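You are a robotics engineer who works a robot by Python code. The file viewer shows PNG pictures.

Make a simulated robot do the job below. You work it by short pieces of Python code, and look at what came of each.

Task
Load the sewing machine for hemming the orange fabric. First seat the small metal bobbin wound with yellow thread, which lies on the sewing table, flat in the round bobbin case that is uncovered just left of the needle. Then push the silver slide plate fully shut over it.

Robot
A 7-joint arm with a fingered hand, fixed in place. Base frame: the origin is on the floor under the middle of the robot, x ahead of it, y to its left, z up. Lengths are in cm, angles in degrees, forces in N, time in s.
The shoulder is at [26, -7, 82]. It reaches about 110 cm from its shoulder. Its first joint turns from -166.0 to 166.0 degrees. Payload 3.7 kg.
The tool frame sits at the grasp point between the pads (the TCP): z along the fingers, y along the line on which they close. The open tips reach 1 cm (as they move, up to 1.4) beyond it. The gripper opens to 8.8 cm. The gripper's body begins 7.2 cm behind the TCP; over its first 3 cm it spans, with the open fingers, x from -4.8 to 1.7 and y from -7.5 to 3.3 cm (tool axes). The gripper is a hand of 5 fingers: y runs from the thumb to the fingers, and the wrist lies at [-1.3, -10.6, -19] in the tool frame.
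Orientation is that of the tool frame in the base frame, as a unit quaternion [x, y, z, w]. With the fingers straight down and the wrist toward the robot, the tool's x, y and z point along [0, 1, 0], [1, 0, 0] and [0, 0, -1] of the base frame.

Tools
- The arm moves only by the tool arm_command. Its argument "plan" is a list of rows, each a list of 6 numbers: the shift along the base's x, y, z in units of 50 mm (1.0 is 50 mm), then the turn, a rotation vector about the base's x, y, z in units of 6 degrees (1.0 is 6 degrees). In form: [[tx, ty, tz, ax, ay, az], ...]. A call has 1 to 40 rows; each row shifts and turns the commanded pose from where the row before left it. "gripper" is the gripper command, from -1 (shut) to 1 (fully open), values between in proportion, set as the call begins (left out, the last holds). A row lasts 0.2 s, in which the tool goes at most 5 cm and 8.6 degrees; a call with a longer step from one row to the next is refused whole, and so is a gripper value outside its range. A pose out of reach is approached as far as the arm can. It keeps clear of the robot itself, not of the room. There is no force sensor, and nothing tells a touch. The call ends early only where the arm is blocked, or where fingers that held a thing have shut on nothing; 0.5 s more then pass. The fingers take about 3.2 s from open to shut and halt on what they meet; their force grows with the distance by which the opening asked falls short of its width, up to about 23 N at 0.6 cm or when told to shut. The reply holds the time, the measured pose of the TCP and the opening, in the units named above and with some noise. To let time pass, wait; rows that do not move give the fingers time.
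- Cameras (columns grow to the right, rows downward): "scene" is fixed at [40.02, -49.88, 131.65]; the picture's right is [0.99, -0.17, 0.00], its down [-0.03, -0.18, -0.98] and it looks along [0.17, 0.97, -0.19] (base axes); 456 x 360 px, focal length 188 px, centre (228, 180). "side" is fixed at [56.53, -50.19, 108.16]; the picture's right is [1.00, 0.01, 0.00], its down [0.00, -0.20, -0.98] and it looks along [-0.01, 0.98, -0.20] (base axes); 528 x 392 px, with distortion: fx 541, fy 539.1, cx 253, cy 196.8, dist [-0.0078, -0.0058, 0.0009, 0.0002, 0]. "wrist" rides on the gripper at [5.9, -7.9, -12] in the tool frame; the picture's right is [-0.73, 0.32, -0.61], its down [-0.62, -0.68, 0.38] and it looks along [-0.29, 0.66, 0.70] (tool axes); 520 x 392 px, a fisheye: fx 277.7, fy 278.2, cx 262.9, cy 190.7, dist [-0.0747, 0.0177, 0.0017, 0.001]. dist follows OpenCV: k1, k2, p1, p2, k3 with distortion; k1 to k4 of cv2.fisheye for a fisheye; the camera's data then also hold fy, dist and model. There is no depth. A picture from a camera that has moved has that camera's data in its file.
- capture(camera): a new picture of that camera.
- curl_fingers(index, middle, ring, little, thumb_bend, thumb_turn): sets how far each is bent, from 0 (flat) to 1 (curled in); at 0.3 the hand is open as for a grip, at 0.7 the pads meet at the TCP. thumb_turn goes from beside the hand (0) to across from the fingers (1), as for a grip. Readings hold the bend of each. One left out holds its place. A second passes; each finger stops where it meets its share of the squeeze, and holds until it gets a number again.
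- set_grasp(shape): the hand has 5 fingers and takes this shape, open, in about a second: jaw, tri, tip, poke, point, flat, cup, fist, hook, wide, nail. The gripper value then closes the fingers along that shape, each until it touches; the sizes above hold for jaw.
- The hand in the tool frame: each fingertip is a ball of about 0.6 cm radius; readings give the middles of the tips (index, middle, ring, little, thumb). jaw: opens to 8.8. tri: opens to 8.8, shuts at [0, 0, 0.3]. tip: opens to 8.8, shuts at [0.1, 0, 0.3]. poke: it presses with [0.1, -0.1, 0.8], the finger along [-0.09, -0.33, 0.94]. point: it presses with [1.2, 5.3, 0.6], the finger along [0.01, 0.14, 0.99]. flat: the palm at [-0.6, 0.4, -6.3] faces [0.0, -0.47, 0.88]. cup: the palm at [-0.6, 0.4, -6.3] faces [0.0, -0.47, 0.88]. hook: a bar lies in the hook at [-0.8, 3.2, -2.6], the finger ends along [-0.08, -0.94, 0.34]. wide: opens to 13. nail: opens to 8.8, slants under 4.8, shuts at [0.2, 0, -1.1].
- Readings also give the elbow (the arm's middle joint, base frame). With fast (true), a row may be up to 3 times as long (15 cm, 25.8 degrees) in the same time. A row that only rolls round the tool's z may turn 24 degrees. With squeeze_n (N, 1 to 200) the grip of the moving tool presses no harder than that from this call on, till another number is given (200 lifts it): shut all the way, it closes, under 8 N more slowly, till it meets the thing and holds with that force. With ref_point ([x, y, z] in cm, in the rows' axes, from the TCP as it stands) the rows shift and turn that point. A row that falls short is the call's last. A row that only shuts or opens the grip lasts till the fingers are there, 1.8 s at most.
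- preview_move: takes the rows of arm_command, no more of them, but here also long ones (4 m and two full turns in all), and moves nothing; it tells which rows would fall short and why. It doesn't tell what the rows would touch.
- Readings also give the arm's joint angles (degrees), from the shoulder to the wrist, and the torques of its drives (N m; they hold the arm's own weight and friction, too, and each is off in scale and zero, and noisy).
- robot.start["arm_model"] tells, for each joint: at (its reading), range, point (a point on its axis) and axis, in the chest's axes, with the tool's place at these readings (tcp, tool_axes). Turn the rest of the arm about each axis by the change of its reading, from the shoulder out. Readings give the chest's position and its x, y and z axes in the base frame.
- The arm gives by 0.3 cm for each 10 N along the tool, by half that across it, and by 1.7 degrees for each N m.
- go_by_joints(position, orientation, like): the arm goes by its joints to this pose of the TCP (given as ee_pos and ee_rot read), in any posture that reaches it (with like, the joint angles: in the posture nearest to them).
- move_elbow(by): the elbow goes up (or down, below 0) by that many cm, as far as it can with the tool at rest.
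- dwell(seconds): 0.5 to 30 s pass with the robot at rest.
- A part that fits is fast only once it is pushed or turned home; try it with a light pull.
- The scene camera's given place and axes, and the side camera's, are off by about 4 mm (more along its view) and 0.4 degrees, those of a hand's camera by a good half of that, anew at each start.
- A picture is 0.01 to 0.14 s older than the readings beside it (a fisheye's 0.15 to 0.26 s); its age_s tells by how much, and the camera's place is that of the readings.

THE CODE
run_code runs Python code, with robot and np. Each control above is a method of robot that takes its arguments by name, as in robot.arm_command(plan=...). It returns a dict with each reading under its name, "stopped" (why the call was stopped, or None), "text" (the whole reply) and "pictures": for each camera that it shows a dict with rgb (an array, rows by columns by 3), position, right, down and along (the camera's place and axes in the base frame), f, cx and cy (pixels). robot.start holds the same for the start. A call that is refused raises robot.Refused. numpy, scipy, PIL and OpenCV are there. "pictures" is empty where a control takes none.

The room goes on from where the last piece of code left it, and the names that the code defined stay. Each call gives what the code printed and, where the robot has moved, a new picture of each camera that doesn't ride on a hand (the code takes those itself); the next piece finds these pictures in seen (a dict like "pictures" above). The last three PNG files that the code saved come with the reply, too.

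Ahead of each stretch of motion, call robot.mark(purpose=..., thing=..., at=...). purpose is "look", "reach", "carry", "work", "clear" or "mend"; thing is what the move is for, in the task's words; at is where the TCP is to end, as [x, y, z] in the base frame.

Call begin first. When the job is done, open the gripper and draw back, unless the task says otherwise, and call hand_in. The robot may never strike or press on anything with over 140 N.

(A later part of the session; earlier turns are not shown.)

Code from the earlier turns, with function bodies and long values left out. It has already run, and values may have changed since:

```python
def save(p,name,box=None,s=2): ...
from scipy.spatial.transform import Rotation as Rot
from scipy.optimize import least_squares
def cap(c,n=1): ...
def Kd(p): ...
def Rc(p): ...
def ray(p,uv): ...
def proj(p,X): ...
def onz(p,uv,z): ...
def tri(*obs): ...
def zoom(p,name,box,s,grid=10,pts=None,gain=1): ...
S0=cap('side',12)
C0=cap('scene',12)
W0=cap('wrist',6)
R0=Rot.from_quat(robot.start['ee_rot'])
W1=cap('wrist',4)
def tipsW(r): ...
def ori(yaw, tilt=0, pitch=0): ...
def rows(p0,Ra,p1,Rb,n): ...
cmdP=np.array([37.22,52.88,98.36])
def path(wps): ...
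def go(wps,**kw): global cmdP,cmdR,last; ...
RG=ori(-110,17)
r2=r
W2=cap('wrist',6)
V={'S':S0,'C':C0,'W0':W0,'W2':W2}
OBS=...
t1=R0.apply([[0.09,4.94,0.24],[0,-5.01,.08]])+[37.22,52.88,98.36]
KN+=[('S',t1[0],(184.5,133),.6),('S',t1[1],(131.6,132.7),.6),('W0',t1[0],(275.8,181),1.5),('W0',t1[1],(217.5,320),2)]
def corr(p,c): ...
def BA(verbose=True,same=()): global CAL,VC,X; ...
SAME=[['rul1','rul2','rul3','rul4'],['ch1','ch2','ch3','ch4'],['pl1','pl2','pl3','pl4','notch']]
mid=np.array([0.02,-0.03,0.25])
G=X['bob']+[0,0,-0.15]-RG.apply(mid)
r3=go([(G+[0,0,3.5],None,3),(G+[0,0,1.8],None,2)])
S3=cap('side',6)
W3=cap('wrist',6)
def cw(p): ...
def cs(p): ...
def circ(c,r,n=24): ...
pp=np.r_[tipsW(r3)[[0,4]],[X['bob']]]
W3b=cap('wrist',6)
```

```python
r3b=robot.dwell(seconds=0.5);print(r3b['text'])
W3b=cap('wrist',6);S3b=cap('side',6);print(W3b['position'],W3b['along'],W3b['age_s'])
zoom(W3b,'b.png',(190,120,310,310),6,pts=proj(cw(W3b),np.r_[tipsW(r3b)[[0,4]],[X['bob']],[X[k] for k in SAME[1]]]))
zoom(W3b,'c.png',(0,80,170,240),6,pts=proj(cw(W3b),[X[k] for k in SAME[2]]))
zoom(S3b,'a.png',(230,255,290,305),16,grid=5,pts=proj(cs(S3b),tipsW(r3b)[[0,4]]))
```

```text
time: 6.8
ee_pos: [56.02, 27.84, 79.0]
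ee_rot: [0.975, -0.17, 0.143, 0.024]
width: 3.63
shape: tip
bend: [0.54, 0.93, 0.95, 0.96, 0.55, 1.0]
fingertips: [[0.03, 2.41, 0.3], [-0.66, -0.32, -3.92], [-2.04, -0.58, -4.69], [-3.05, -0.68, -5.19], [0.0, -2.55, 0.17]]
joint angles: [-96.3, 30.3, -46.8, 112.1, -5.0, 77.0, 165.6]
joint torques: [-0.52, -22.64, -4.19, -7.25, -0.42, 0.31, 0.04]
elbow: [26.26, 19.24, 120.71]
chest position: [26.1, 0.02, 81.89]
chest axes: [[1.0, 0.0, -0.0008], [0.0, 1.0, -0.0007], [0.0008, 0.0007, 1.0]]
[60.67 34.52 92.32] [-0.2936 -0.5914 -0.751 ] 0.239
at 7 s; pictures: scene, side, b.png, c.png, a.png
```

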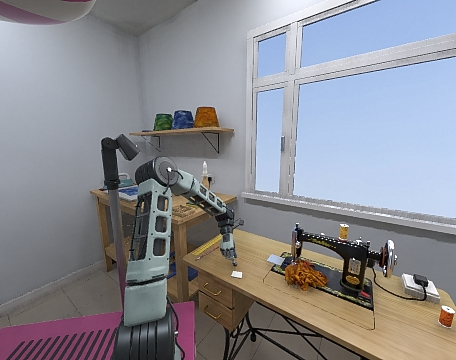

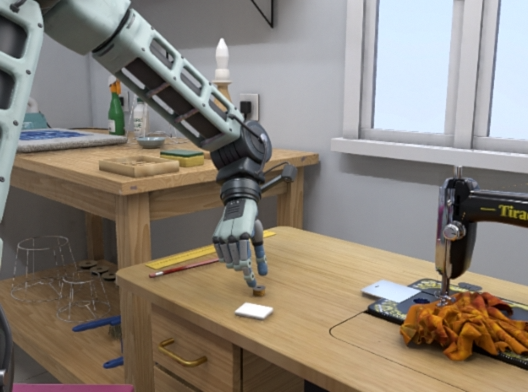

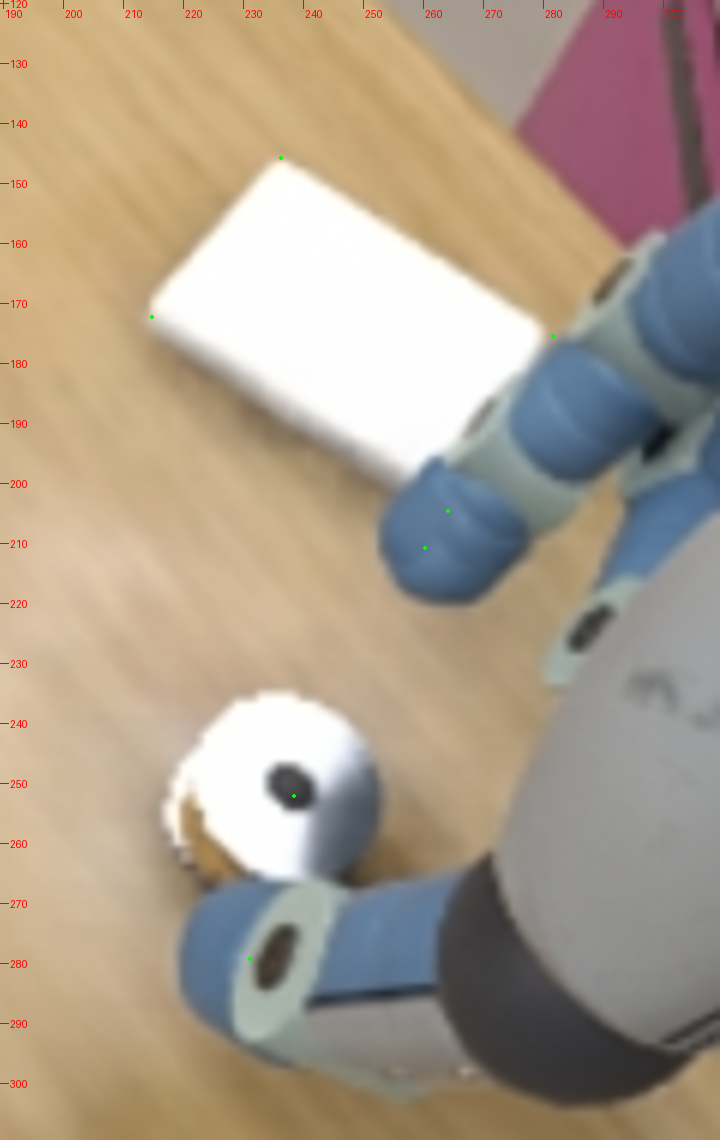

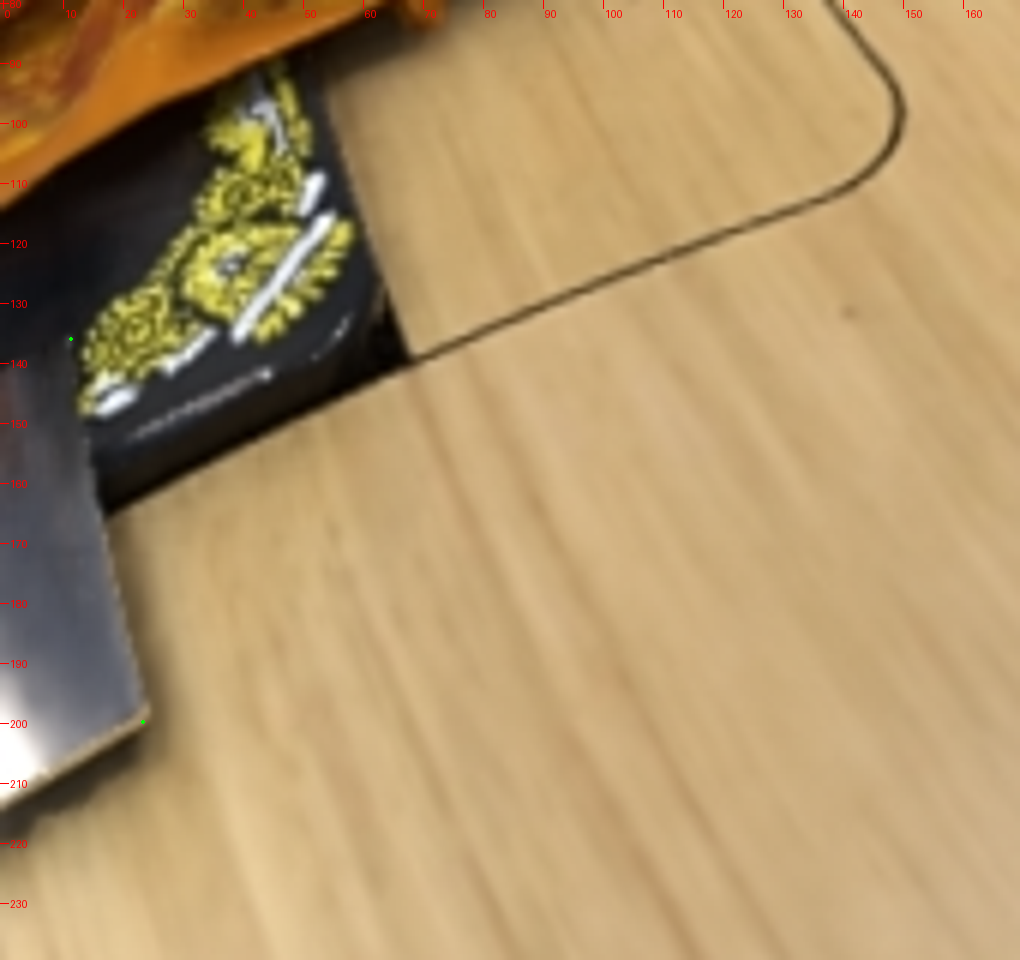

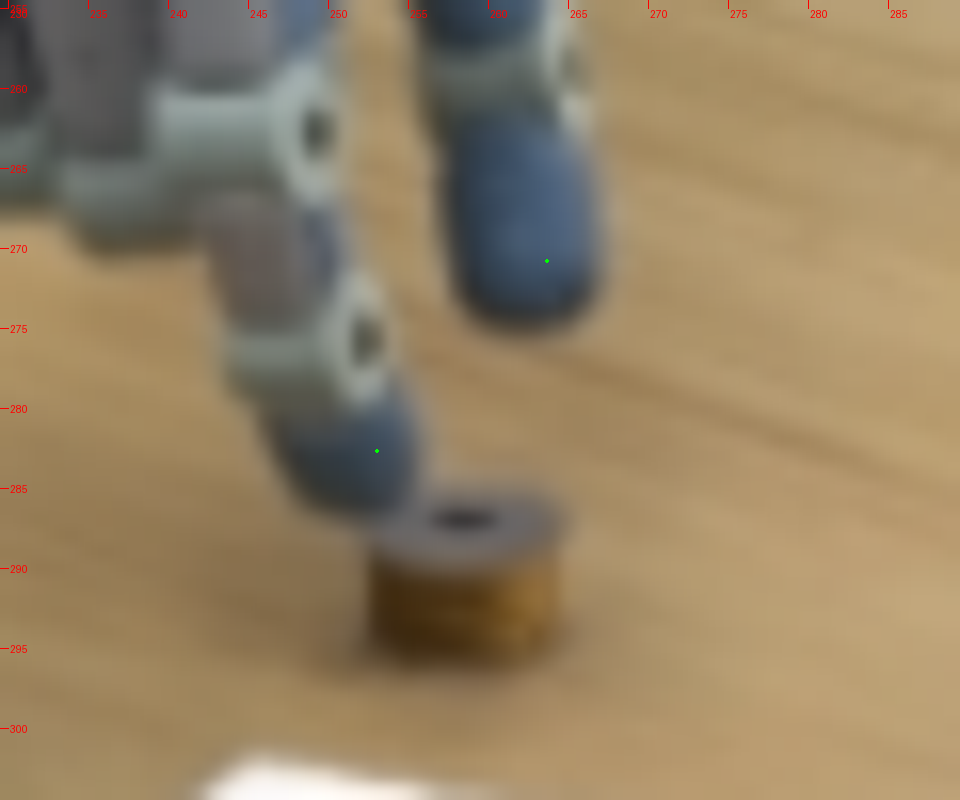

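```python
HEp=np.array([5.9,-7.9,-12.]);HER=Rot.from_matrix([ (Rot.from_quat(r_['ee_rot']).inv()*Rot.from_matrix(Rc(w_))).as_matrix() for r_,w_ in [(robot.start,W0),(r2,W2),(r3,W3),(r3b,W3b)]]).mean()
def toolpose(rs,ws,cmd=None):
    Rr=Rot.from_matrix([(Rot.from_matrix(Rc(w))*HER.inv()).as_matrix() for w in ws]+[Rot.from_quat(r['ee_rot']).as_matrix() for r in rs]).mean()
    ps=[w['position']-Rr.apply(HEp) for w in ws]+[r['ee_pos'] for r in rs]+([cmd] if cmd is not None else [])
    return np.mean(ps,0),Rr,0.08/np.sqrt(len(ps))
TP={'W0':toolpose([robot.start,{'ee_pos':[37.2,52.86,98.37],'ee_rot':[.707,.707,-.001,0]}],[W0,W1]),'W2':toolpose([r2],[W2],[54.5,31,87]),'W3':toolpose([r3,r3b],[W3,W3b],cmdP)}
V['W3']=W3b
OBS['bob']['W3']=(238.0,250.6);OBS['ch4']['W3']=(236.2,144.8);OBS['ch3']['W3']=(213.3,170.8);OBS['pl1']['W3']=(24.3,198.0)
OBS['corner']={'S':(362.5,311.3),'W2':(81.3,165.8),'W3':(68.2,139.6)}
OBS['eye']={'W2':(57.1,152.8),'W3':(37.8,123.6)}
# tips: (camera, stop, tool point, pixel, sigma)
iA,tA,iB,tB=[0.09,4.94,0.24],[0,-5.01,.08],[.03,2.41,.3],[0,-2.55,.17]
TK=[('S','W2',tB,(253.4,217.0),.6),('S','W2',iB,(242,225.8),.6),('W2','W2',iB,(263,209.7),1.),('W2','W2',tB,(233.3,279.7),1.5),
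('S','W0',iA,(184.5,133),.6),('S','W0',tA,(131.6,132.7),.6),('W0','W0',iA,(275.8,181),1.5),('W0','W0',tA,(217.5,320),2),
('S','W3',tB,(262.3,271.0),.6),('S','W3',iB,(251.5,282.7),.6)]
def wcam(p,Rr,cal=None):
    q=dict(W0);q['position']=np.array(p)+Rr.apply(HEp);q['right'],q['down'],q['along']=(Rr*HER).as_matrix().T
    return corr(q,CAL['W'] if cal is None else cal)
def BA(same=(),show=None):
    global CAL,X,VC,TC
    names=list(OBS);wv=list(TP);m=18+6*len(wv)
    x0=np.r_[np.zeros(m),np.concatenate([tri(*[(V[k],u) for k,u in OBS[n].items()])[0] for n in names])]
    def un(x):
        cal={'S':x[:6],'C':x[6:12],'W':x[12:18]};vc={k:corr(V[k],cal[k]) for k in 'SC'};tc={}
        for i,k in enumerate(wv):
            d=x[18+6*i:24+6*i];tc[k]=(TP[k][0]+d[:3],Rot.from_rotvec(np.radians(d[3:]))*TP[k][1]);vc[k]=wcam(*tc[k],cal['W']);vc[k]['rgb']=V[k]['rgb']
        return cal,vc,tc,dict(zip(names,x[m:].reshape(-1,3)))
    sg=np.r_[[.3,.3,.6,.3,.3,.3]*2,[.17,.17,.3,.2,.2,.2],np.concatenate([[TP[k][2]]*3+[.06]*3 for k in wv])]
    def f(x):
        cal,vc,tc,X=un(x);o=[x[:m]/sg]
        for k in vc:
            ns=[n for n in names if k in OBS[n]]
            if ns:o.append(((proj(vc[k],[X[n] for n in ns])-[OBS[n][k] for n in ns])/.45).ravel())
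        for k,st,P,u,s in TK:o.append((proj(vc[k],tc[st][0]+tc[st][1].apply(P))[0]-u)/s)
        for g in same:
            z=np.array([X[n][2] for n in g]);o.append((z-z.mean())/.03)
        return np.concatenate(o)
    s=least_squares(f,x0,loss='soft_l1',f_scale=2);CAL,VC,TC,X=un(s.x)
    sd=np.sqrt(np.diag(np.linalg.inv(s.jac.T@s.jac)))[m:].reshape(-1,3)
    print('cost',s.cost,{k:v.round(2) for k,v in CAL.items()})
    for n,e in zip(names,sd):
        if show is None or n in show:print(n,X[n].round(2),e.round(2),{k:tuple((proj(VC[k],X[n])[0]-u).round(1).tolist()) for k,u in OBS[n].items()})
    print([(k,(proj(VC[k],TC[st][0]+TC[st][1].apply(P))[0]-u).round(1).tolist()) for k,st,P,u,s in TK])
    print({k:(TC[k][0].round(2),(TC[k][0]-TP[k][0]).round(2)) for k in TC})
BA(SAME);print(cmdP)
zoom(VC['W3'],'a.png',(205,225,265,280),16,grid=5,pts=proj(VC['W3'],np.r_[circ(X['bob'],1.025),circ(X['bob']-[0,0,1.15],1.025)]))
zoom(S0,'b.png',(245,278,272,302),32,grid=5,pts=proj(VC['S'],np.r_[circ(X['bob'],1.025),circ(X['bob']-[0,0,1.15],1.025)]))
```

```text
cost 24.87390776890369 {'S': array([-0.18,  0.01,  0.08, -0.43, -0.16,  0.26]), 'C': array([-0.1 ,  0.15,  0.06, -0.12, -0.09,  0.3 ]), 'W': array([ 0.11,  0.16, -0.12, -0.02, -0.03,  0.02])}
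rul1 [57.68 63.3  76.13] [0.11 0.11 0.08] {'S': (-0.1, 0.1), 'C': (-0.1, -0.1), 'W0': (0.1, -0.1)}
rul2 [59.94 60.98 76.13] [0.11 0.11 0.08] {'S': (0.4, -0.4), 'C': (0.1, -0.1), 'W0': (-0.2, 0.4)}
rul3 [38.23 38.69 76.13] [0.08 0.08 0.08] {'S': (0.1, -0.2), 'C': (-0.2, 0.2), 'W2': (0.0, -0.0)}
rul4 [35.84 40.98 76.13] [0.09 0.09 0.08] {'S': (-0.3, -0.1), 'C': (0.1, -0.1), 'W2': (-0.2, 0.0)}
pentip [51.64 45.58 76.28] [0.08 0.09 0.1 ] {'S': (-0.3, 0.2), 'C': (0.2, -0.4), 'W0': (0.1, -0.2)}
ferr [39.33 35.58 76.49] [0.07 0.07 0.08] {'S': (-0.9, -0.1), 'C': (0.1, -0.0), 'W0': (0.4, -0.1), 'W2': (-0.3, 0.3)}
ch1 [52.77 20.19 76.48] [0.06 0.08 0.07] {'S': (0.2, -0.1), 'C': (-0.0, 0.2), 'W0': (0.3, 0.1), 'W2': (0.2, 0.1)}
ch2 [54.29 23.43 76.49] [0.06 0.07 0.07] {'S': (0.1, 0.4), 'C': (-0.2, -0.3), 'W2': (-0.0, 0.1)}
ch3 [58.3  21.59 76.48] [0.06 0.07 0.07] {'S': (0.3, 0.1), 'C': (0.7, 0.2), 'W2': (-0.4, 0.1), 'W3': (0.6, 0.0)}
ch4 [56.81 18.27 76.48] [0.05 0.07 0.07] {'S': (-0.4, -0.2), 'C': (-0.3, -0.0), 'W0': (-0.2, -0.2), 'W2': (-0.3, -0.2), 'W3': (-0.0, -0.1)}
bob [56.2  27.78 77.03] [0.05 0.06 0.08] {'S': (0.1, 0.1), 'C': (0.1, -0.1), 'W2': (-0.0, 0.0), 'W3': (0.1, 0.0)}
pl1 [71.62 27.83 76.59] [0.09 0.07 0.08] {'S': (-0.6, -0.2), 'C': (-0.1, 0.0), 'W2': (0.3, -0.3), 'W3': (-0.5, -0.1)}
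pl2 [76.11 32.41 76.62] [0.1  0.09 0.09] {'S': (0.2, 0.1), 'C': (-0.2, 0.2), 'W2': (0.1, 0.1)}
pl3 [80.96 27.63 76.61] [0.14 0.21 0.09] {'S': (0.0, -0.1), 'C': (-0.1, 0.2)}
pl4 [76.41 22.96 76.62] [0.1  0.1  0.08] {'S': (0.4, -0.1), 'C': (-0.1, 0.1), 'W2': (0.3, 0.2)}
notch [74.57 29.4  76.61] [0.1  0.09 0.08] {'S': (0.2, 0.0), 'W2': (0.1, 0.1)}
case [79.93 24.04 76.44] [0.11 0.1  0.1 ] {'S': (0.0, -0.0), 'W2': (0.0, 0.0)}
corner [70.85 21.49 75.87] [0.09 0.08 0.09] {'S': (-0.6, 0.3), 'W2': (-0.2, -0.3), 'W3': (-0.2, 0.0)}
eye [74.32 21.2  76.63] [0.31 0.32 0.39] {'W2': (-0.0, 0.0), 'W3': (0.0, -0.0)}
[('S', [0.1, 0.1]), ('S', [0.5, -0.2]), ('W2', [0.3, 0.5]), ('W2', [1.3, -1.5]), ('S', [-0.2, 0.7]), ('S', [0.6, 0.4]), ('W0', [-0.5, 1.1]), ('W0', [-0.2, -1.5]), ('S', [0.2, -0.4]), ('S', [0.3, -0.4])]
{'W0': (array([37.16, 52.95, 98.39]), array([ 0.  , -0.01,  0.04])), 'W2': (array([54.51, 31.1 , 86.83]), array([ 0.03,  0.01, -0.08])), 'W3': (array([55.92, 27.85, 79.  ]), array([-0.01,  0.01,  0.01]))}
[55.99517148 27.81427081 78.96487856]
at 7 s; pictures: a.png, b.png
```

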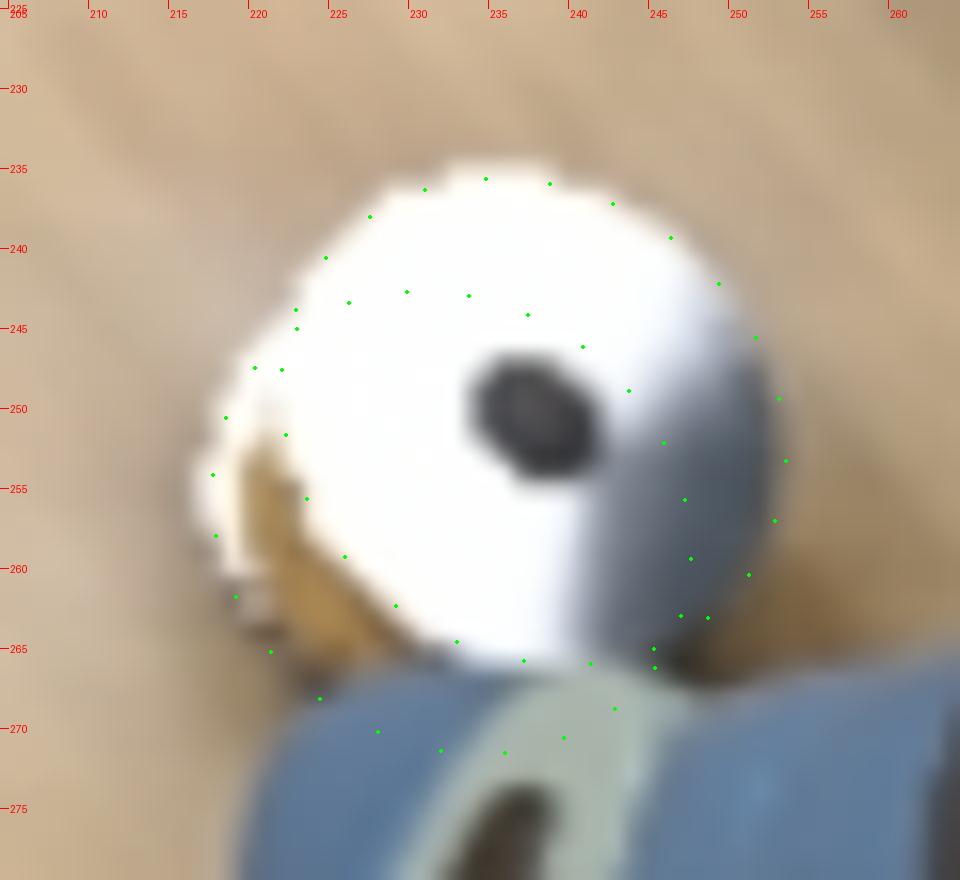

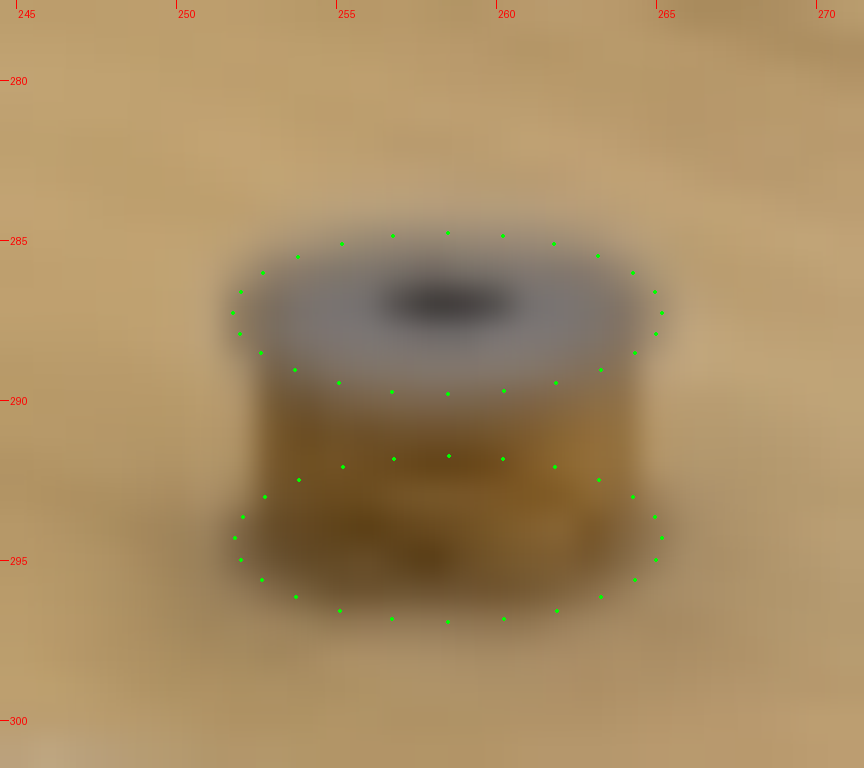

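```python
off=TC['W3'][0]-cmdP
G=X['bob']+[0,0,-0.17]-RG.apply(mid)-off; print(G)
robot.mark(purpose='reach',thing='small metal bobbin wound with yellow thread',at=G.round(2).tolist())
r4a=go([(G,None,3)])
r4=go([(G,None,2)],gripper=-1,squeeze_n=5)
S4=cap('side',6);W4=cap('wrist',6)
tp=toolpose([r4a,r4],[W4],cmdP);print(tp[0])
bb=np.r_[circ(X['bob'],1.025),circ(X['bob']-[0,0,1.15],1.025),tp[0]+tp[1].apply(np.array(r4['fingertips'])[[0,4]])]
zoom(W4,'a.png',(210,190,300,290),10,pts=proj(wcam(*tp[:2]),bb))
zoom(S4,'b.png',(235,260,285,305),20,grid=5,pts=proj(VC['S'],bb))
```

```text
[56.18028298 27.74601486 77.06087449]
stopped None t 7.8 pos [56.17, 27.67, 77.0] err [-0.01 -0.08 -0.06] roterr [0.21 0.28 0.23] w 3.63
 tips [0.03, 2.41, 0.3] [0.0, -2.55, 0.17] q [-99.2, 34.4, -51.7, 112.8, -1.1, 74.5, 161.7] tq [-0.42, -23.4, -4.91, -6.47, -0.48, 0.16, 0.07]
stopped None t 9.7 pos [56.17, 27.68, 77.01] err [-0.01 -0.07 -0.05] roterr [0.21 0.28 0.23] w 1.84
 tips [0.01, 1.54, 0.32] [0.08, -1.35, 0.11] q [-99.1, 34.4, -51.6, 112.8, -1.2, 74.5, 161.8] tq [-0.8, -22.98, -5.15, -6.78, -0.41, 0.25, 0.02]
[56.18342978 27.72452292 77.04192551]
at 10 s; pictures: scene, side, a.png, b.png
```

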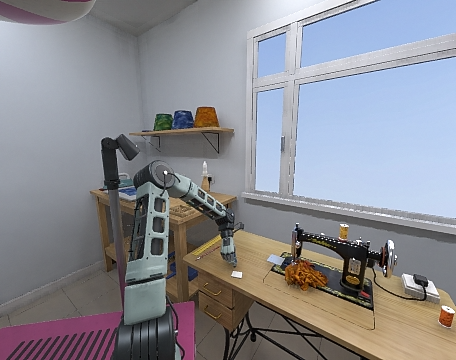

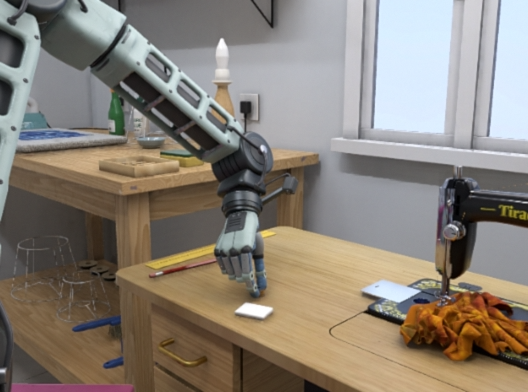

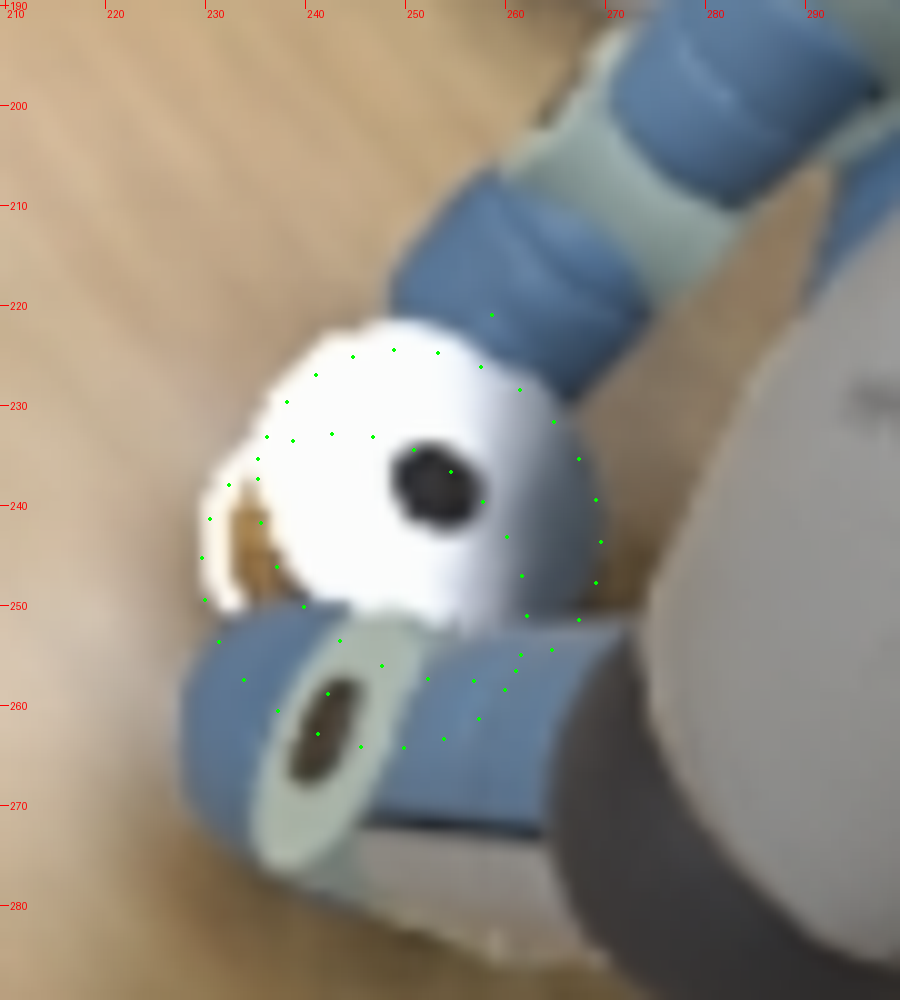

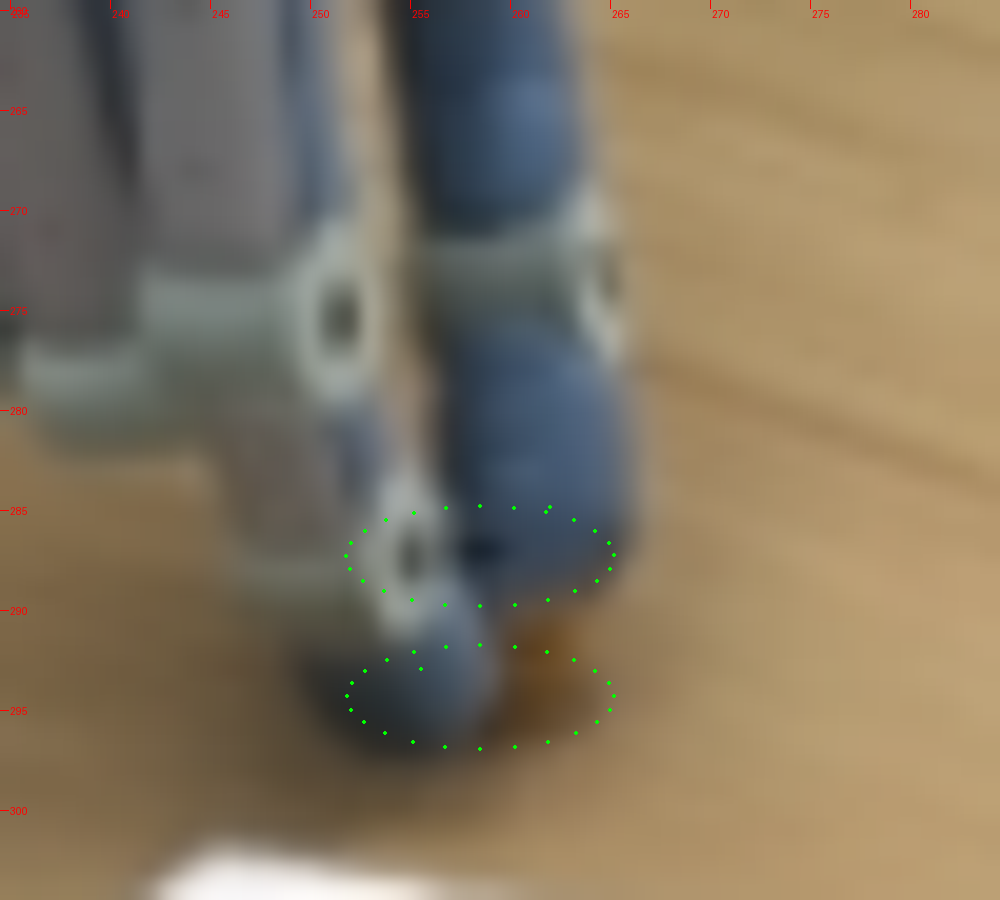

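```python
U=((X['pl4']-X['pl1'])+(X['pl3']-X['pl2']));U[2]=0;U/=np.linalg.norm(U);Vv=np.array([-U[1],U[0],0]);Z=np.array([0,0,1.]);print(U,Vv)
H=X['case']-3.5*U+3.7*Z
robot.mark(purpose='carry',thing='small metal bobbin wound with yellow thread',at=(X['case']+[0,0,1.0]).round(2).tolist())
wp=[(G+1.6*Z,None,2),(G+[1.2,0,3.4],None,1),(H+[-2,0.2,0.6],None,6),(H,None,2),(H,None,2)]
print(robot.preview_move(plan=path(wp)[0])['text'])
r5=go(wp)
S5=cap('side',6);W5=cap('wrist',6)
tp=toolpose([r5],[W5],cmdP);print(tp[0])
save(W5,'c.png',s=2.5)
zoom(W5,'a.png',(150,190,300,290),8,pts=proj(wcam(*tp[:2]),circ(X['case'],1.15)))
zoom(S5,'b.png',(355,235,465,315),10,grid=5)
```

```text
[ 0.70694588 -0.70726764  0.        ] [0.70726764 0.70694588 0.        ]
every row is in reach
fingertips at the last pose, as now bent (base frame): [[77.0, 25.1, 79.9], [75.6, 27.5, 84.3], [74.3, 28.3, 84.5], [73.3, 28.7, 84.7], [77.9, 27.8, 80.0]]
stopped None t 12.5 pos [77.42, 26.66, 80.39] err [-0.03  0.14  0.25] roterr [-0.07 -0.04  0.19] w 1.92
 tips [-0.02, 1.37, 0.28] [0.08, -1.35, 0.11] q [-76.5, 46.0, -53.4, 89.1, -0.5, 79.2, 142.8] tq [-1.33, -30.1, -7.37, -7.15, -0.56, 0.01, 0.07]
[77.45913114 26.61241655 80.29536832]
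at 13 s; pictures: scene, side, c.png, a.png, b.png
```

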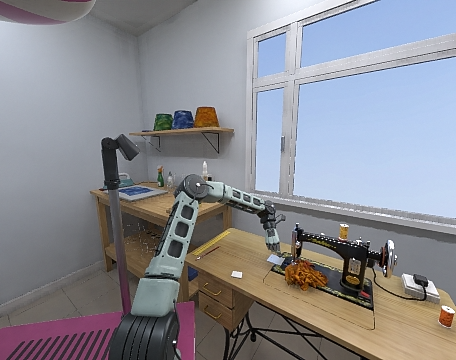

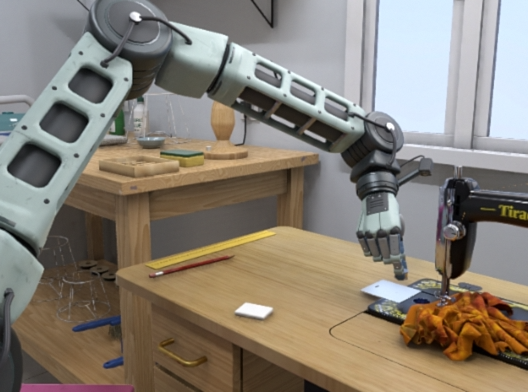

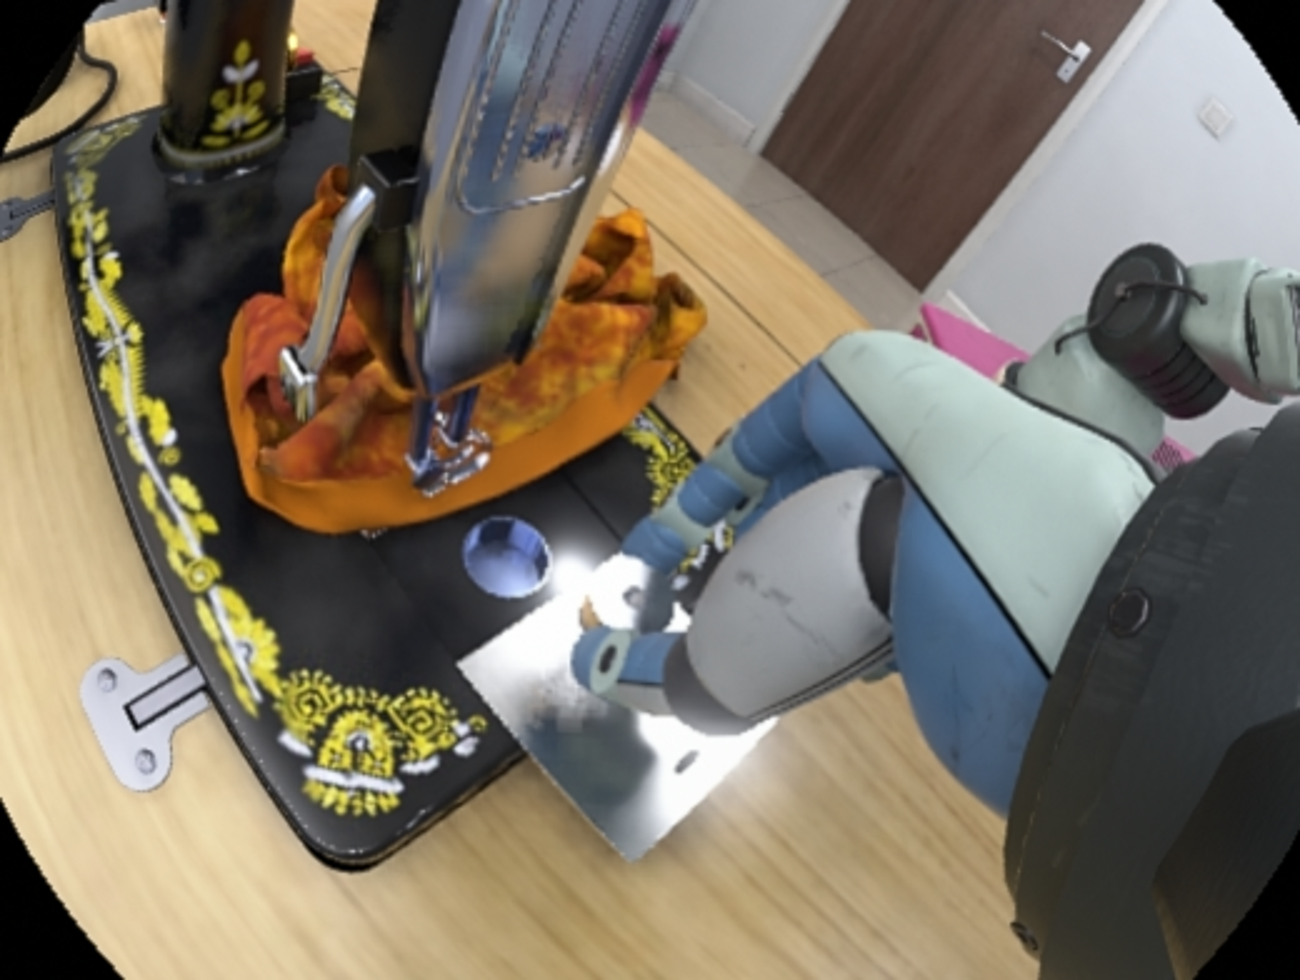

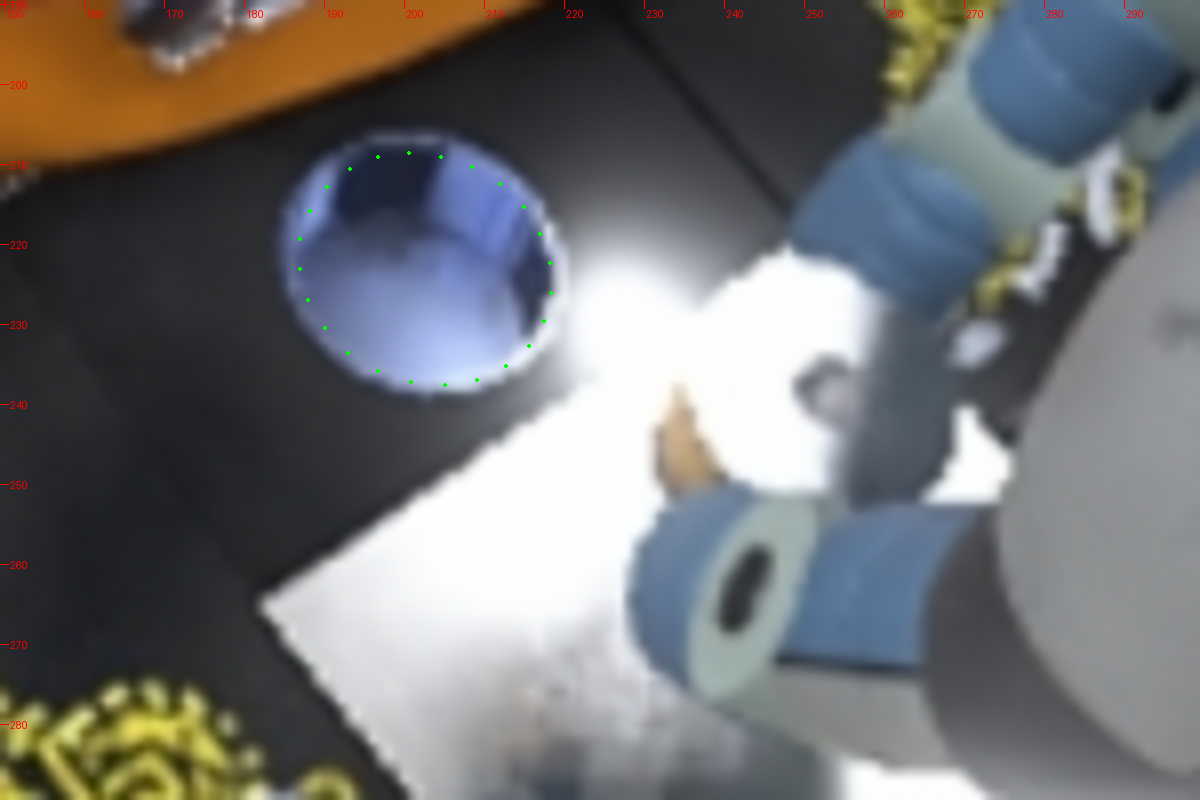

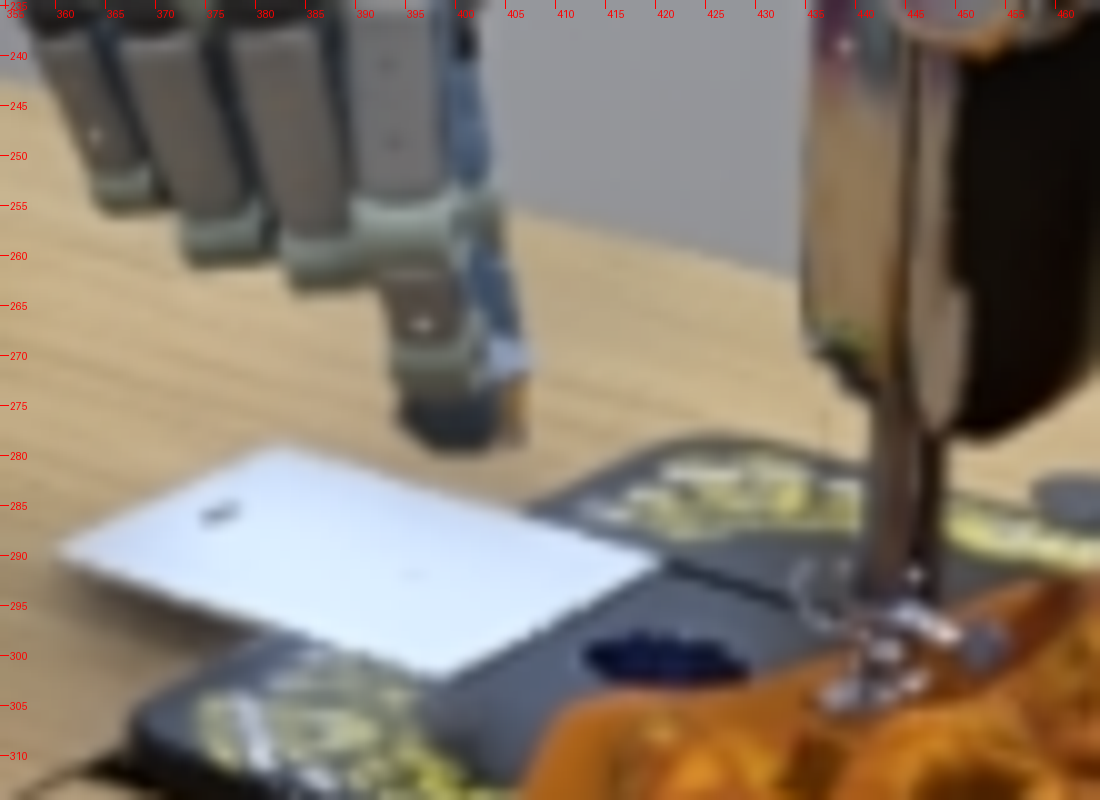

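```python
zoom(W5,'a.png',(178,198,228,248),20,grid=5)
zoom(W5,'b.png',(170,250,320,350),8)
zoom(S5,'c.png',(388,260,436,308),22,grid=5,gain=1.3)
```

```text
at 13 s; pictures: a.png, b.png, c.png
```

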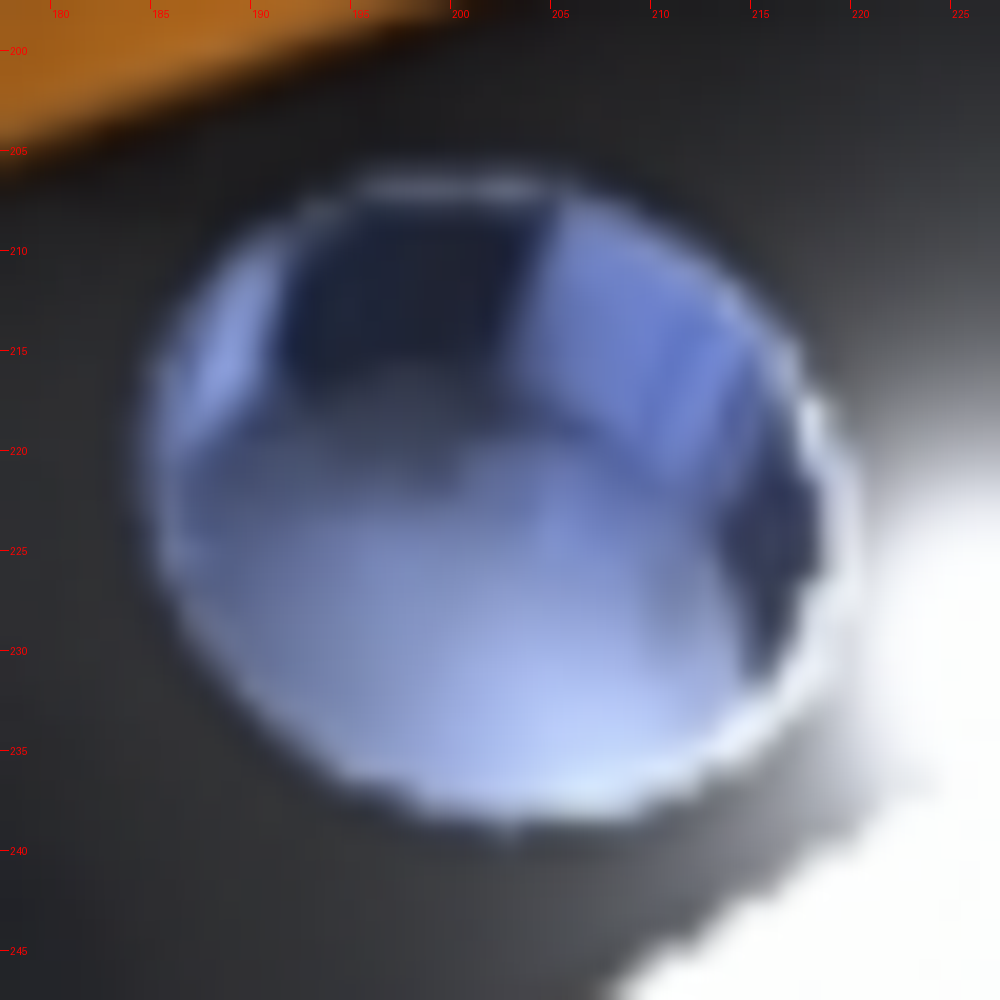

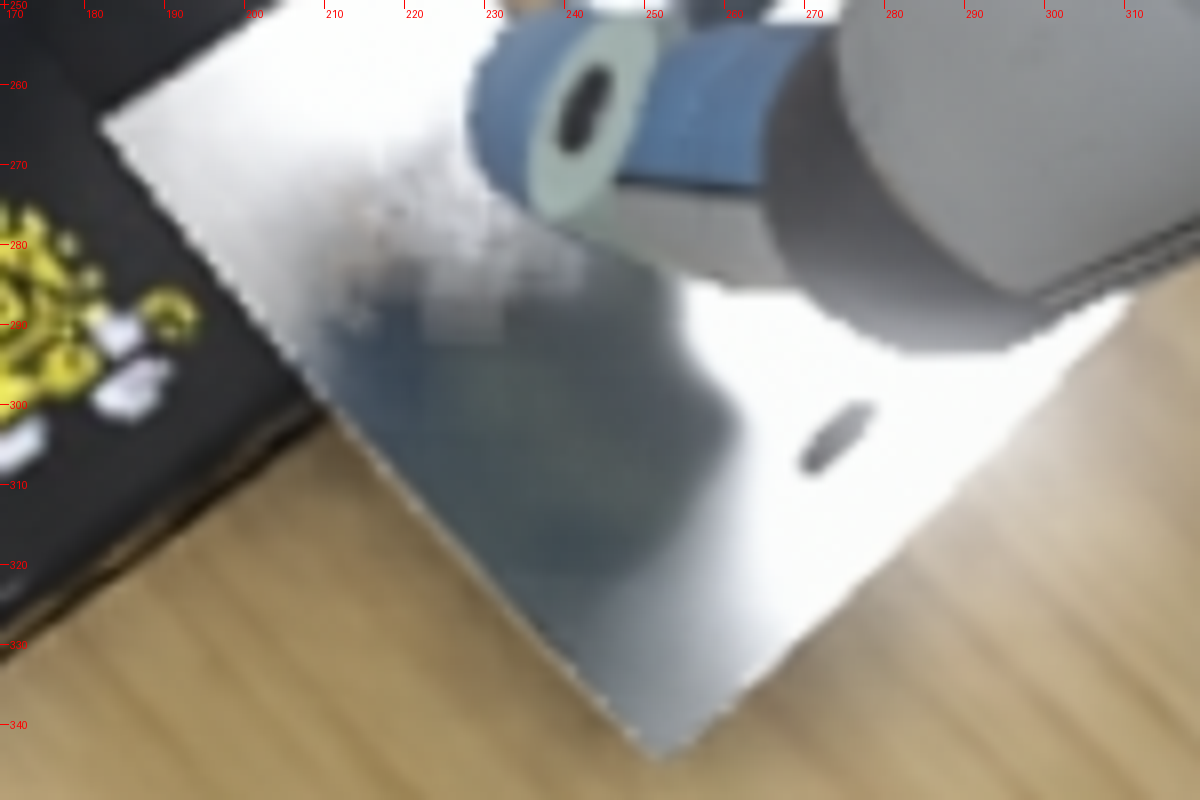

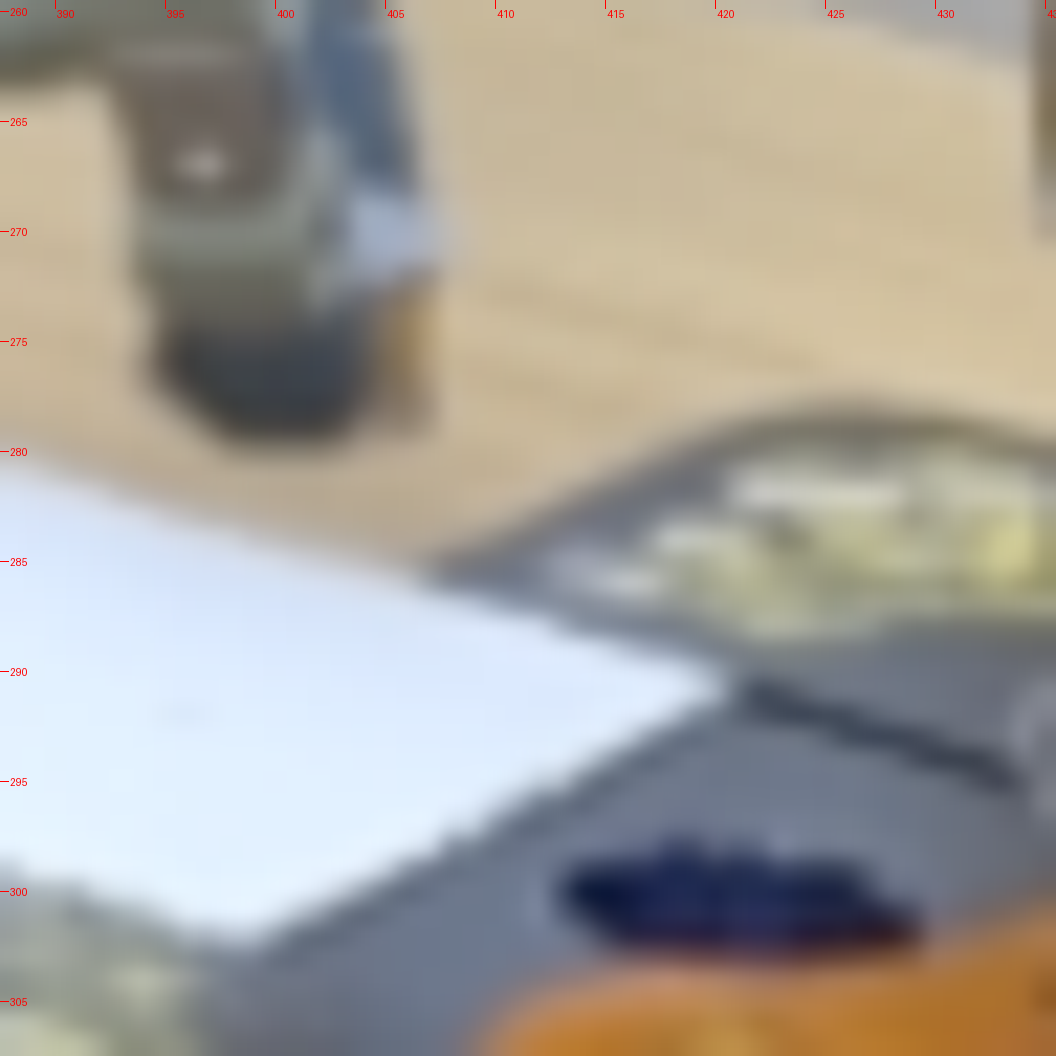

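```python
def fitcirc(p,uvs,z):
    Q=np.array([onz(p,u,z) for u in uvs])[:,:2]
    s=least_squares(lambda x:np.linalg.norm(Q-x[:2],axis=1)-x[2],np.r_[Q.mean(0),1.1]);return s.x,np.abs(s.fun).max()
rim=[(199,206.8),(204,207),(209,209),(214,212.4),(218,218),(219.3,224),(218.5,230),(215,234),(209,237.3),(201,237.8),(195,235.8),(189,230.7),(186,225),(185,219),(187,213),(193,208.2)]
V['W5']=W5;TP['W5']=toolpose([r5],[W5],cmdP)
c,e=fitcirc(wcam(*TP['W5'][:2]),rim,76.44);print(c,e)
OBS['case']['W5']=tuple(proj(wcam(*TP['W5'][:2]),[c[0],c[1],76.44])[0])
OBS['pl3']['W5']=(181.5,265);OBS['pl2']['W5']=(252,344.6);OBS['notch']['W5']=(274,304.2)
TK.append(('S','W5',[-.02,1.37,.28],(399.7,275.5),.7))
BA(SAME,show=['bob','pl1','pl2','pl3','pl4','notch','case','corner'])
print('cmd',cmdP, fitcirc(VC['W5'],rim,X['case'][2]))
S5c=cs(S5)
Bt,e=tri((VC['W5'],(253,238.2)),(S5c,(401.2,270.0)));print('bobbin top',Bt,e,'rel',Bt-TC['W5'][0])
def uvz(P): d=np.array(P)-X['case'];return np.array([d@U,d@Vv,d[2]]).round(2)
for k in SAME[2]:print(k,uvz(X[k]))
print('head bottom front-left',uvz(tri((VC['W5'],(208,143)),(S5c,(436,270)))[0]))
for h in(-0.1,0,0.1,0.2):print(h,onz(VC['W5'],(253,238.2),TC['W5'][0][2]+h)-TC['W5'][0])
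Bt=onz(VC['W5'],(253,238.2),TC['W5'][0][2]+0.03)
bb=np.r_[circ(Bt,1.025),circ(Bt-[0,0,1.15],1.025),circ(X['case'],1.2),circ(X['case']-1.2*Z,1.2)]
zoom(W5,'a.png',(175,195,285,275),11,pts=proj(VC['W5'],bb))
zoom(S5,'b.png',(388,260,436,308),22,grid=5,gain=1.3,pts=proj(S5c,bb[:72]))
```

```text
[79.96521866 23.98243117  1.24892358] 0.030065608026616175
cost 27.291238040591104 {'S': array([-0.24, -0.05, -0.03, -0.45, -0.11,  0.21]), 'C': array([-0.11,  0.13, -0.01, -0.11, -0.08,  0.3 ]), 'W': array([ 0.11,  0.15, -0.17, -0.02,  0.01,  0.08])}
bob [56.22 27.77 77.05] [0.05 0.05 0.08] {'S': (0.1, 0.1), 'C': (0.1, -0.1), 'W2': (0.0, 0.1), 'W3': (0.0, -0.0)}
pl1 [71.65 27.8  76.63] [0.07 0.06 0.07] {'S': (-0.6, -0.2), 'C': (-0.0, -0.0), 'W2': (0.2, -0.2), 'W3': (-0.5, -0.1)}
pl2 [76.14 32.34 76.66] [0.06 0.06 0.07] {'S': (0.1, 0.2), 'C': (-0.2, 0.2), 'W2': (0.3, -0.3), 'W5': (-0.1, 0.3)}
pl3 [81.   27.58 76.65] [0.06 0.07 0.07] {'S': (0.1, -0.0), 'C': (-0.1, 0.2), 'W5': (0.0, 0.0)}
pl4 [76.44 22.92 76.66] [0.08 0.08 0.07] {'S': (0.3, -0.1), 'C': (-0.1, 0.1), 'W2': (0.3, 0.2)}
notch [74.61 29.38 76.65] [0.06 0.06 0.07] {'S': (0.2, 0.0), 'W2': (0.0, 0.1), 'W5': (0.0, -0.1)}
case [79.97 24.01 76.47] [0.06 0.07 0.08] {'S': (0.0, -0.0), 'W2': (-0.0, 0.1), 'W5': (0.0, -0.1)}
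corner [70.88 21.45 75.9 ] [0.07 0.07 0.08] {'S': (-0.6, 0.3), 'W2': (-0.2, -0.2), 'W3': (-0.2, 0.0)}
[('S', [0.1, 0.2]), ('S', [0.5, -0.1]), ('W2', [0.3, 0.6]), ('W2', [1.5, -1.5]), ('S', [-0.2, 0.8]), ('S', [0.6, 0.5]), ('W0', [-0.6, 1.3]), ('W0', [0.1, -1.6]), ('S', [0.1, -0.4]), ('S', [0.2, -0.4]), ('S', [0.3, -0.9])]
{'W0': (array([37.16, 52.95, 98.39]), array([ 0.  , -0.01,  0.04])), 'W2': (array([54.52, 31.09, 86.84]), array([ 0.03, -0.  , -0.07])), 'W3': (array([55.92, 27.84, 79.01]), array([-0.01, -0.  ,  0.02])), 'W5': (array([77.45, 26.64, 80.28]), array([-0.01,  0.02, -0.02]))}
cmd [77.45166718 26.51684776 80.1401822 ] (array([79.97057001, 24.02150221,  1.24874543]), np.float64(0.029900106247355396))
bobbin top [77.49 26.54 80.29] [array([-0.4, -0.2]), array([-0.2, -0. ])] rel [ 0.04264046 -0.09534999  0.01182742]
pl1 [-8.56 -3.2   0.15]
pl2 [-8.6   3.17  0.18]
pl3 [-1.79  3.25  0.18]
pl4 [-1.72 -3.27  0.18]
notch [-7.58  0.    0.18]
head bottom front-left [ 2.3  -0.74  5.52]
-0.1 [-0.01934165 -0.15646556 -0.1       ]
0 [ 0.01513058 -0.10337915  0.        ]
0.1 [ 0.04960281 -0.05029274  0.1       ]
0.2 [0.08407503 0.00279367 0.2       ]
at 13 s; pictures: a.png, b.png
```

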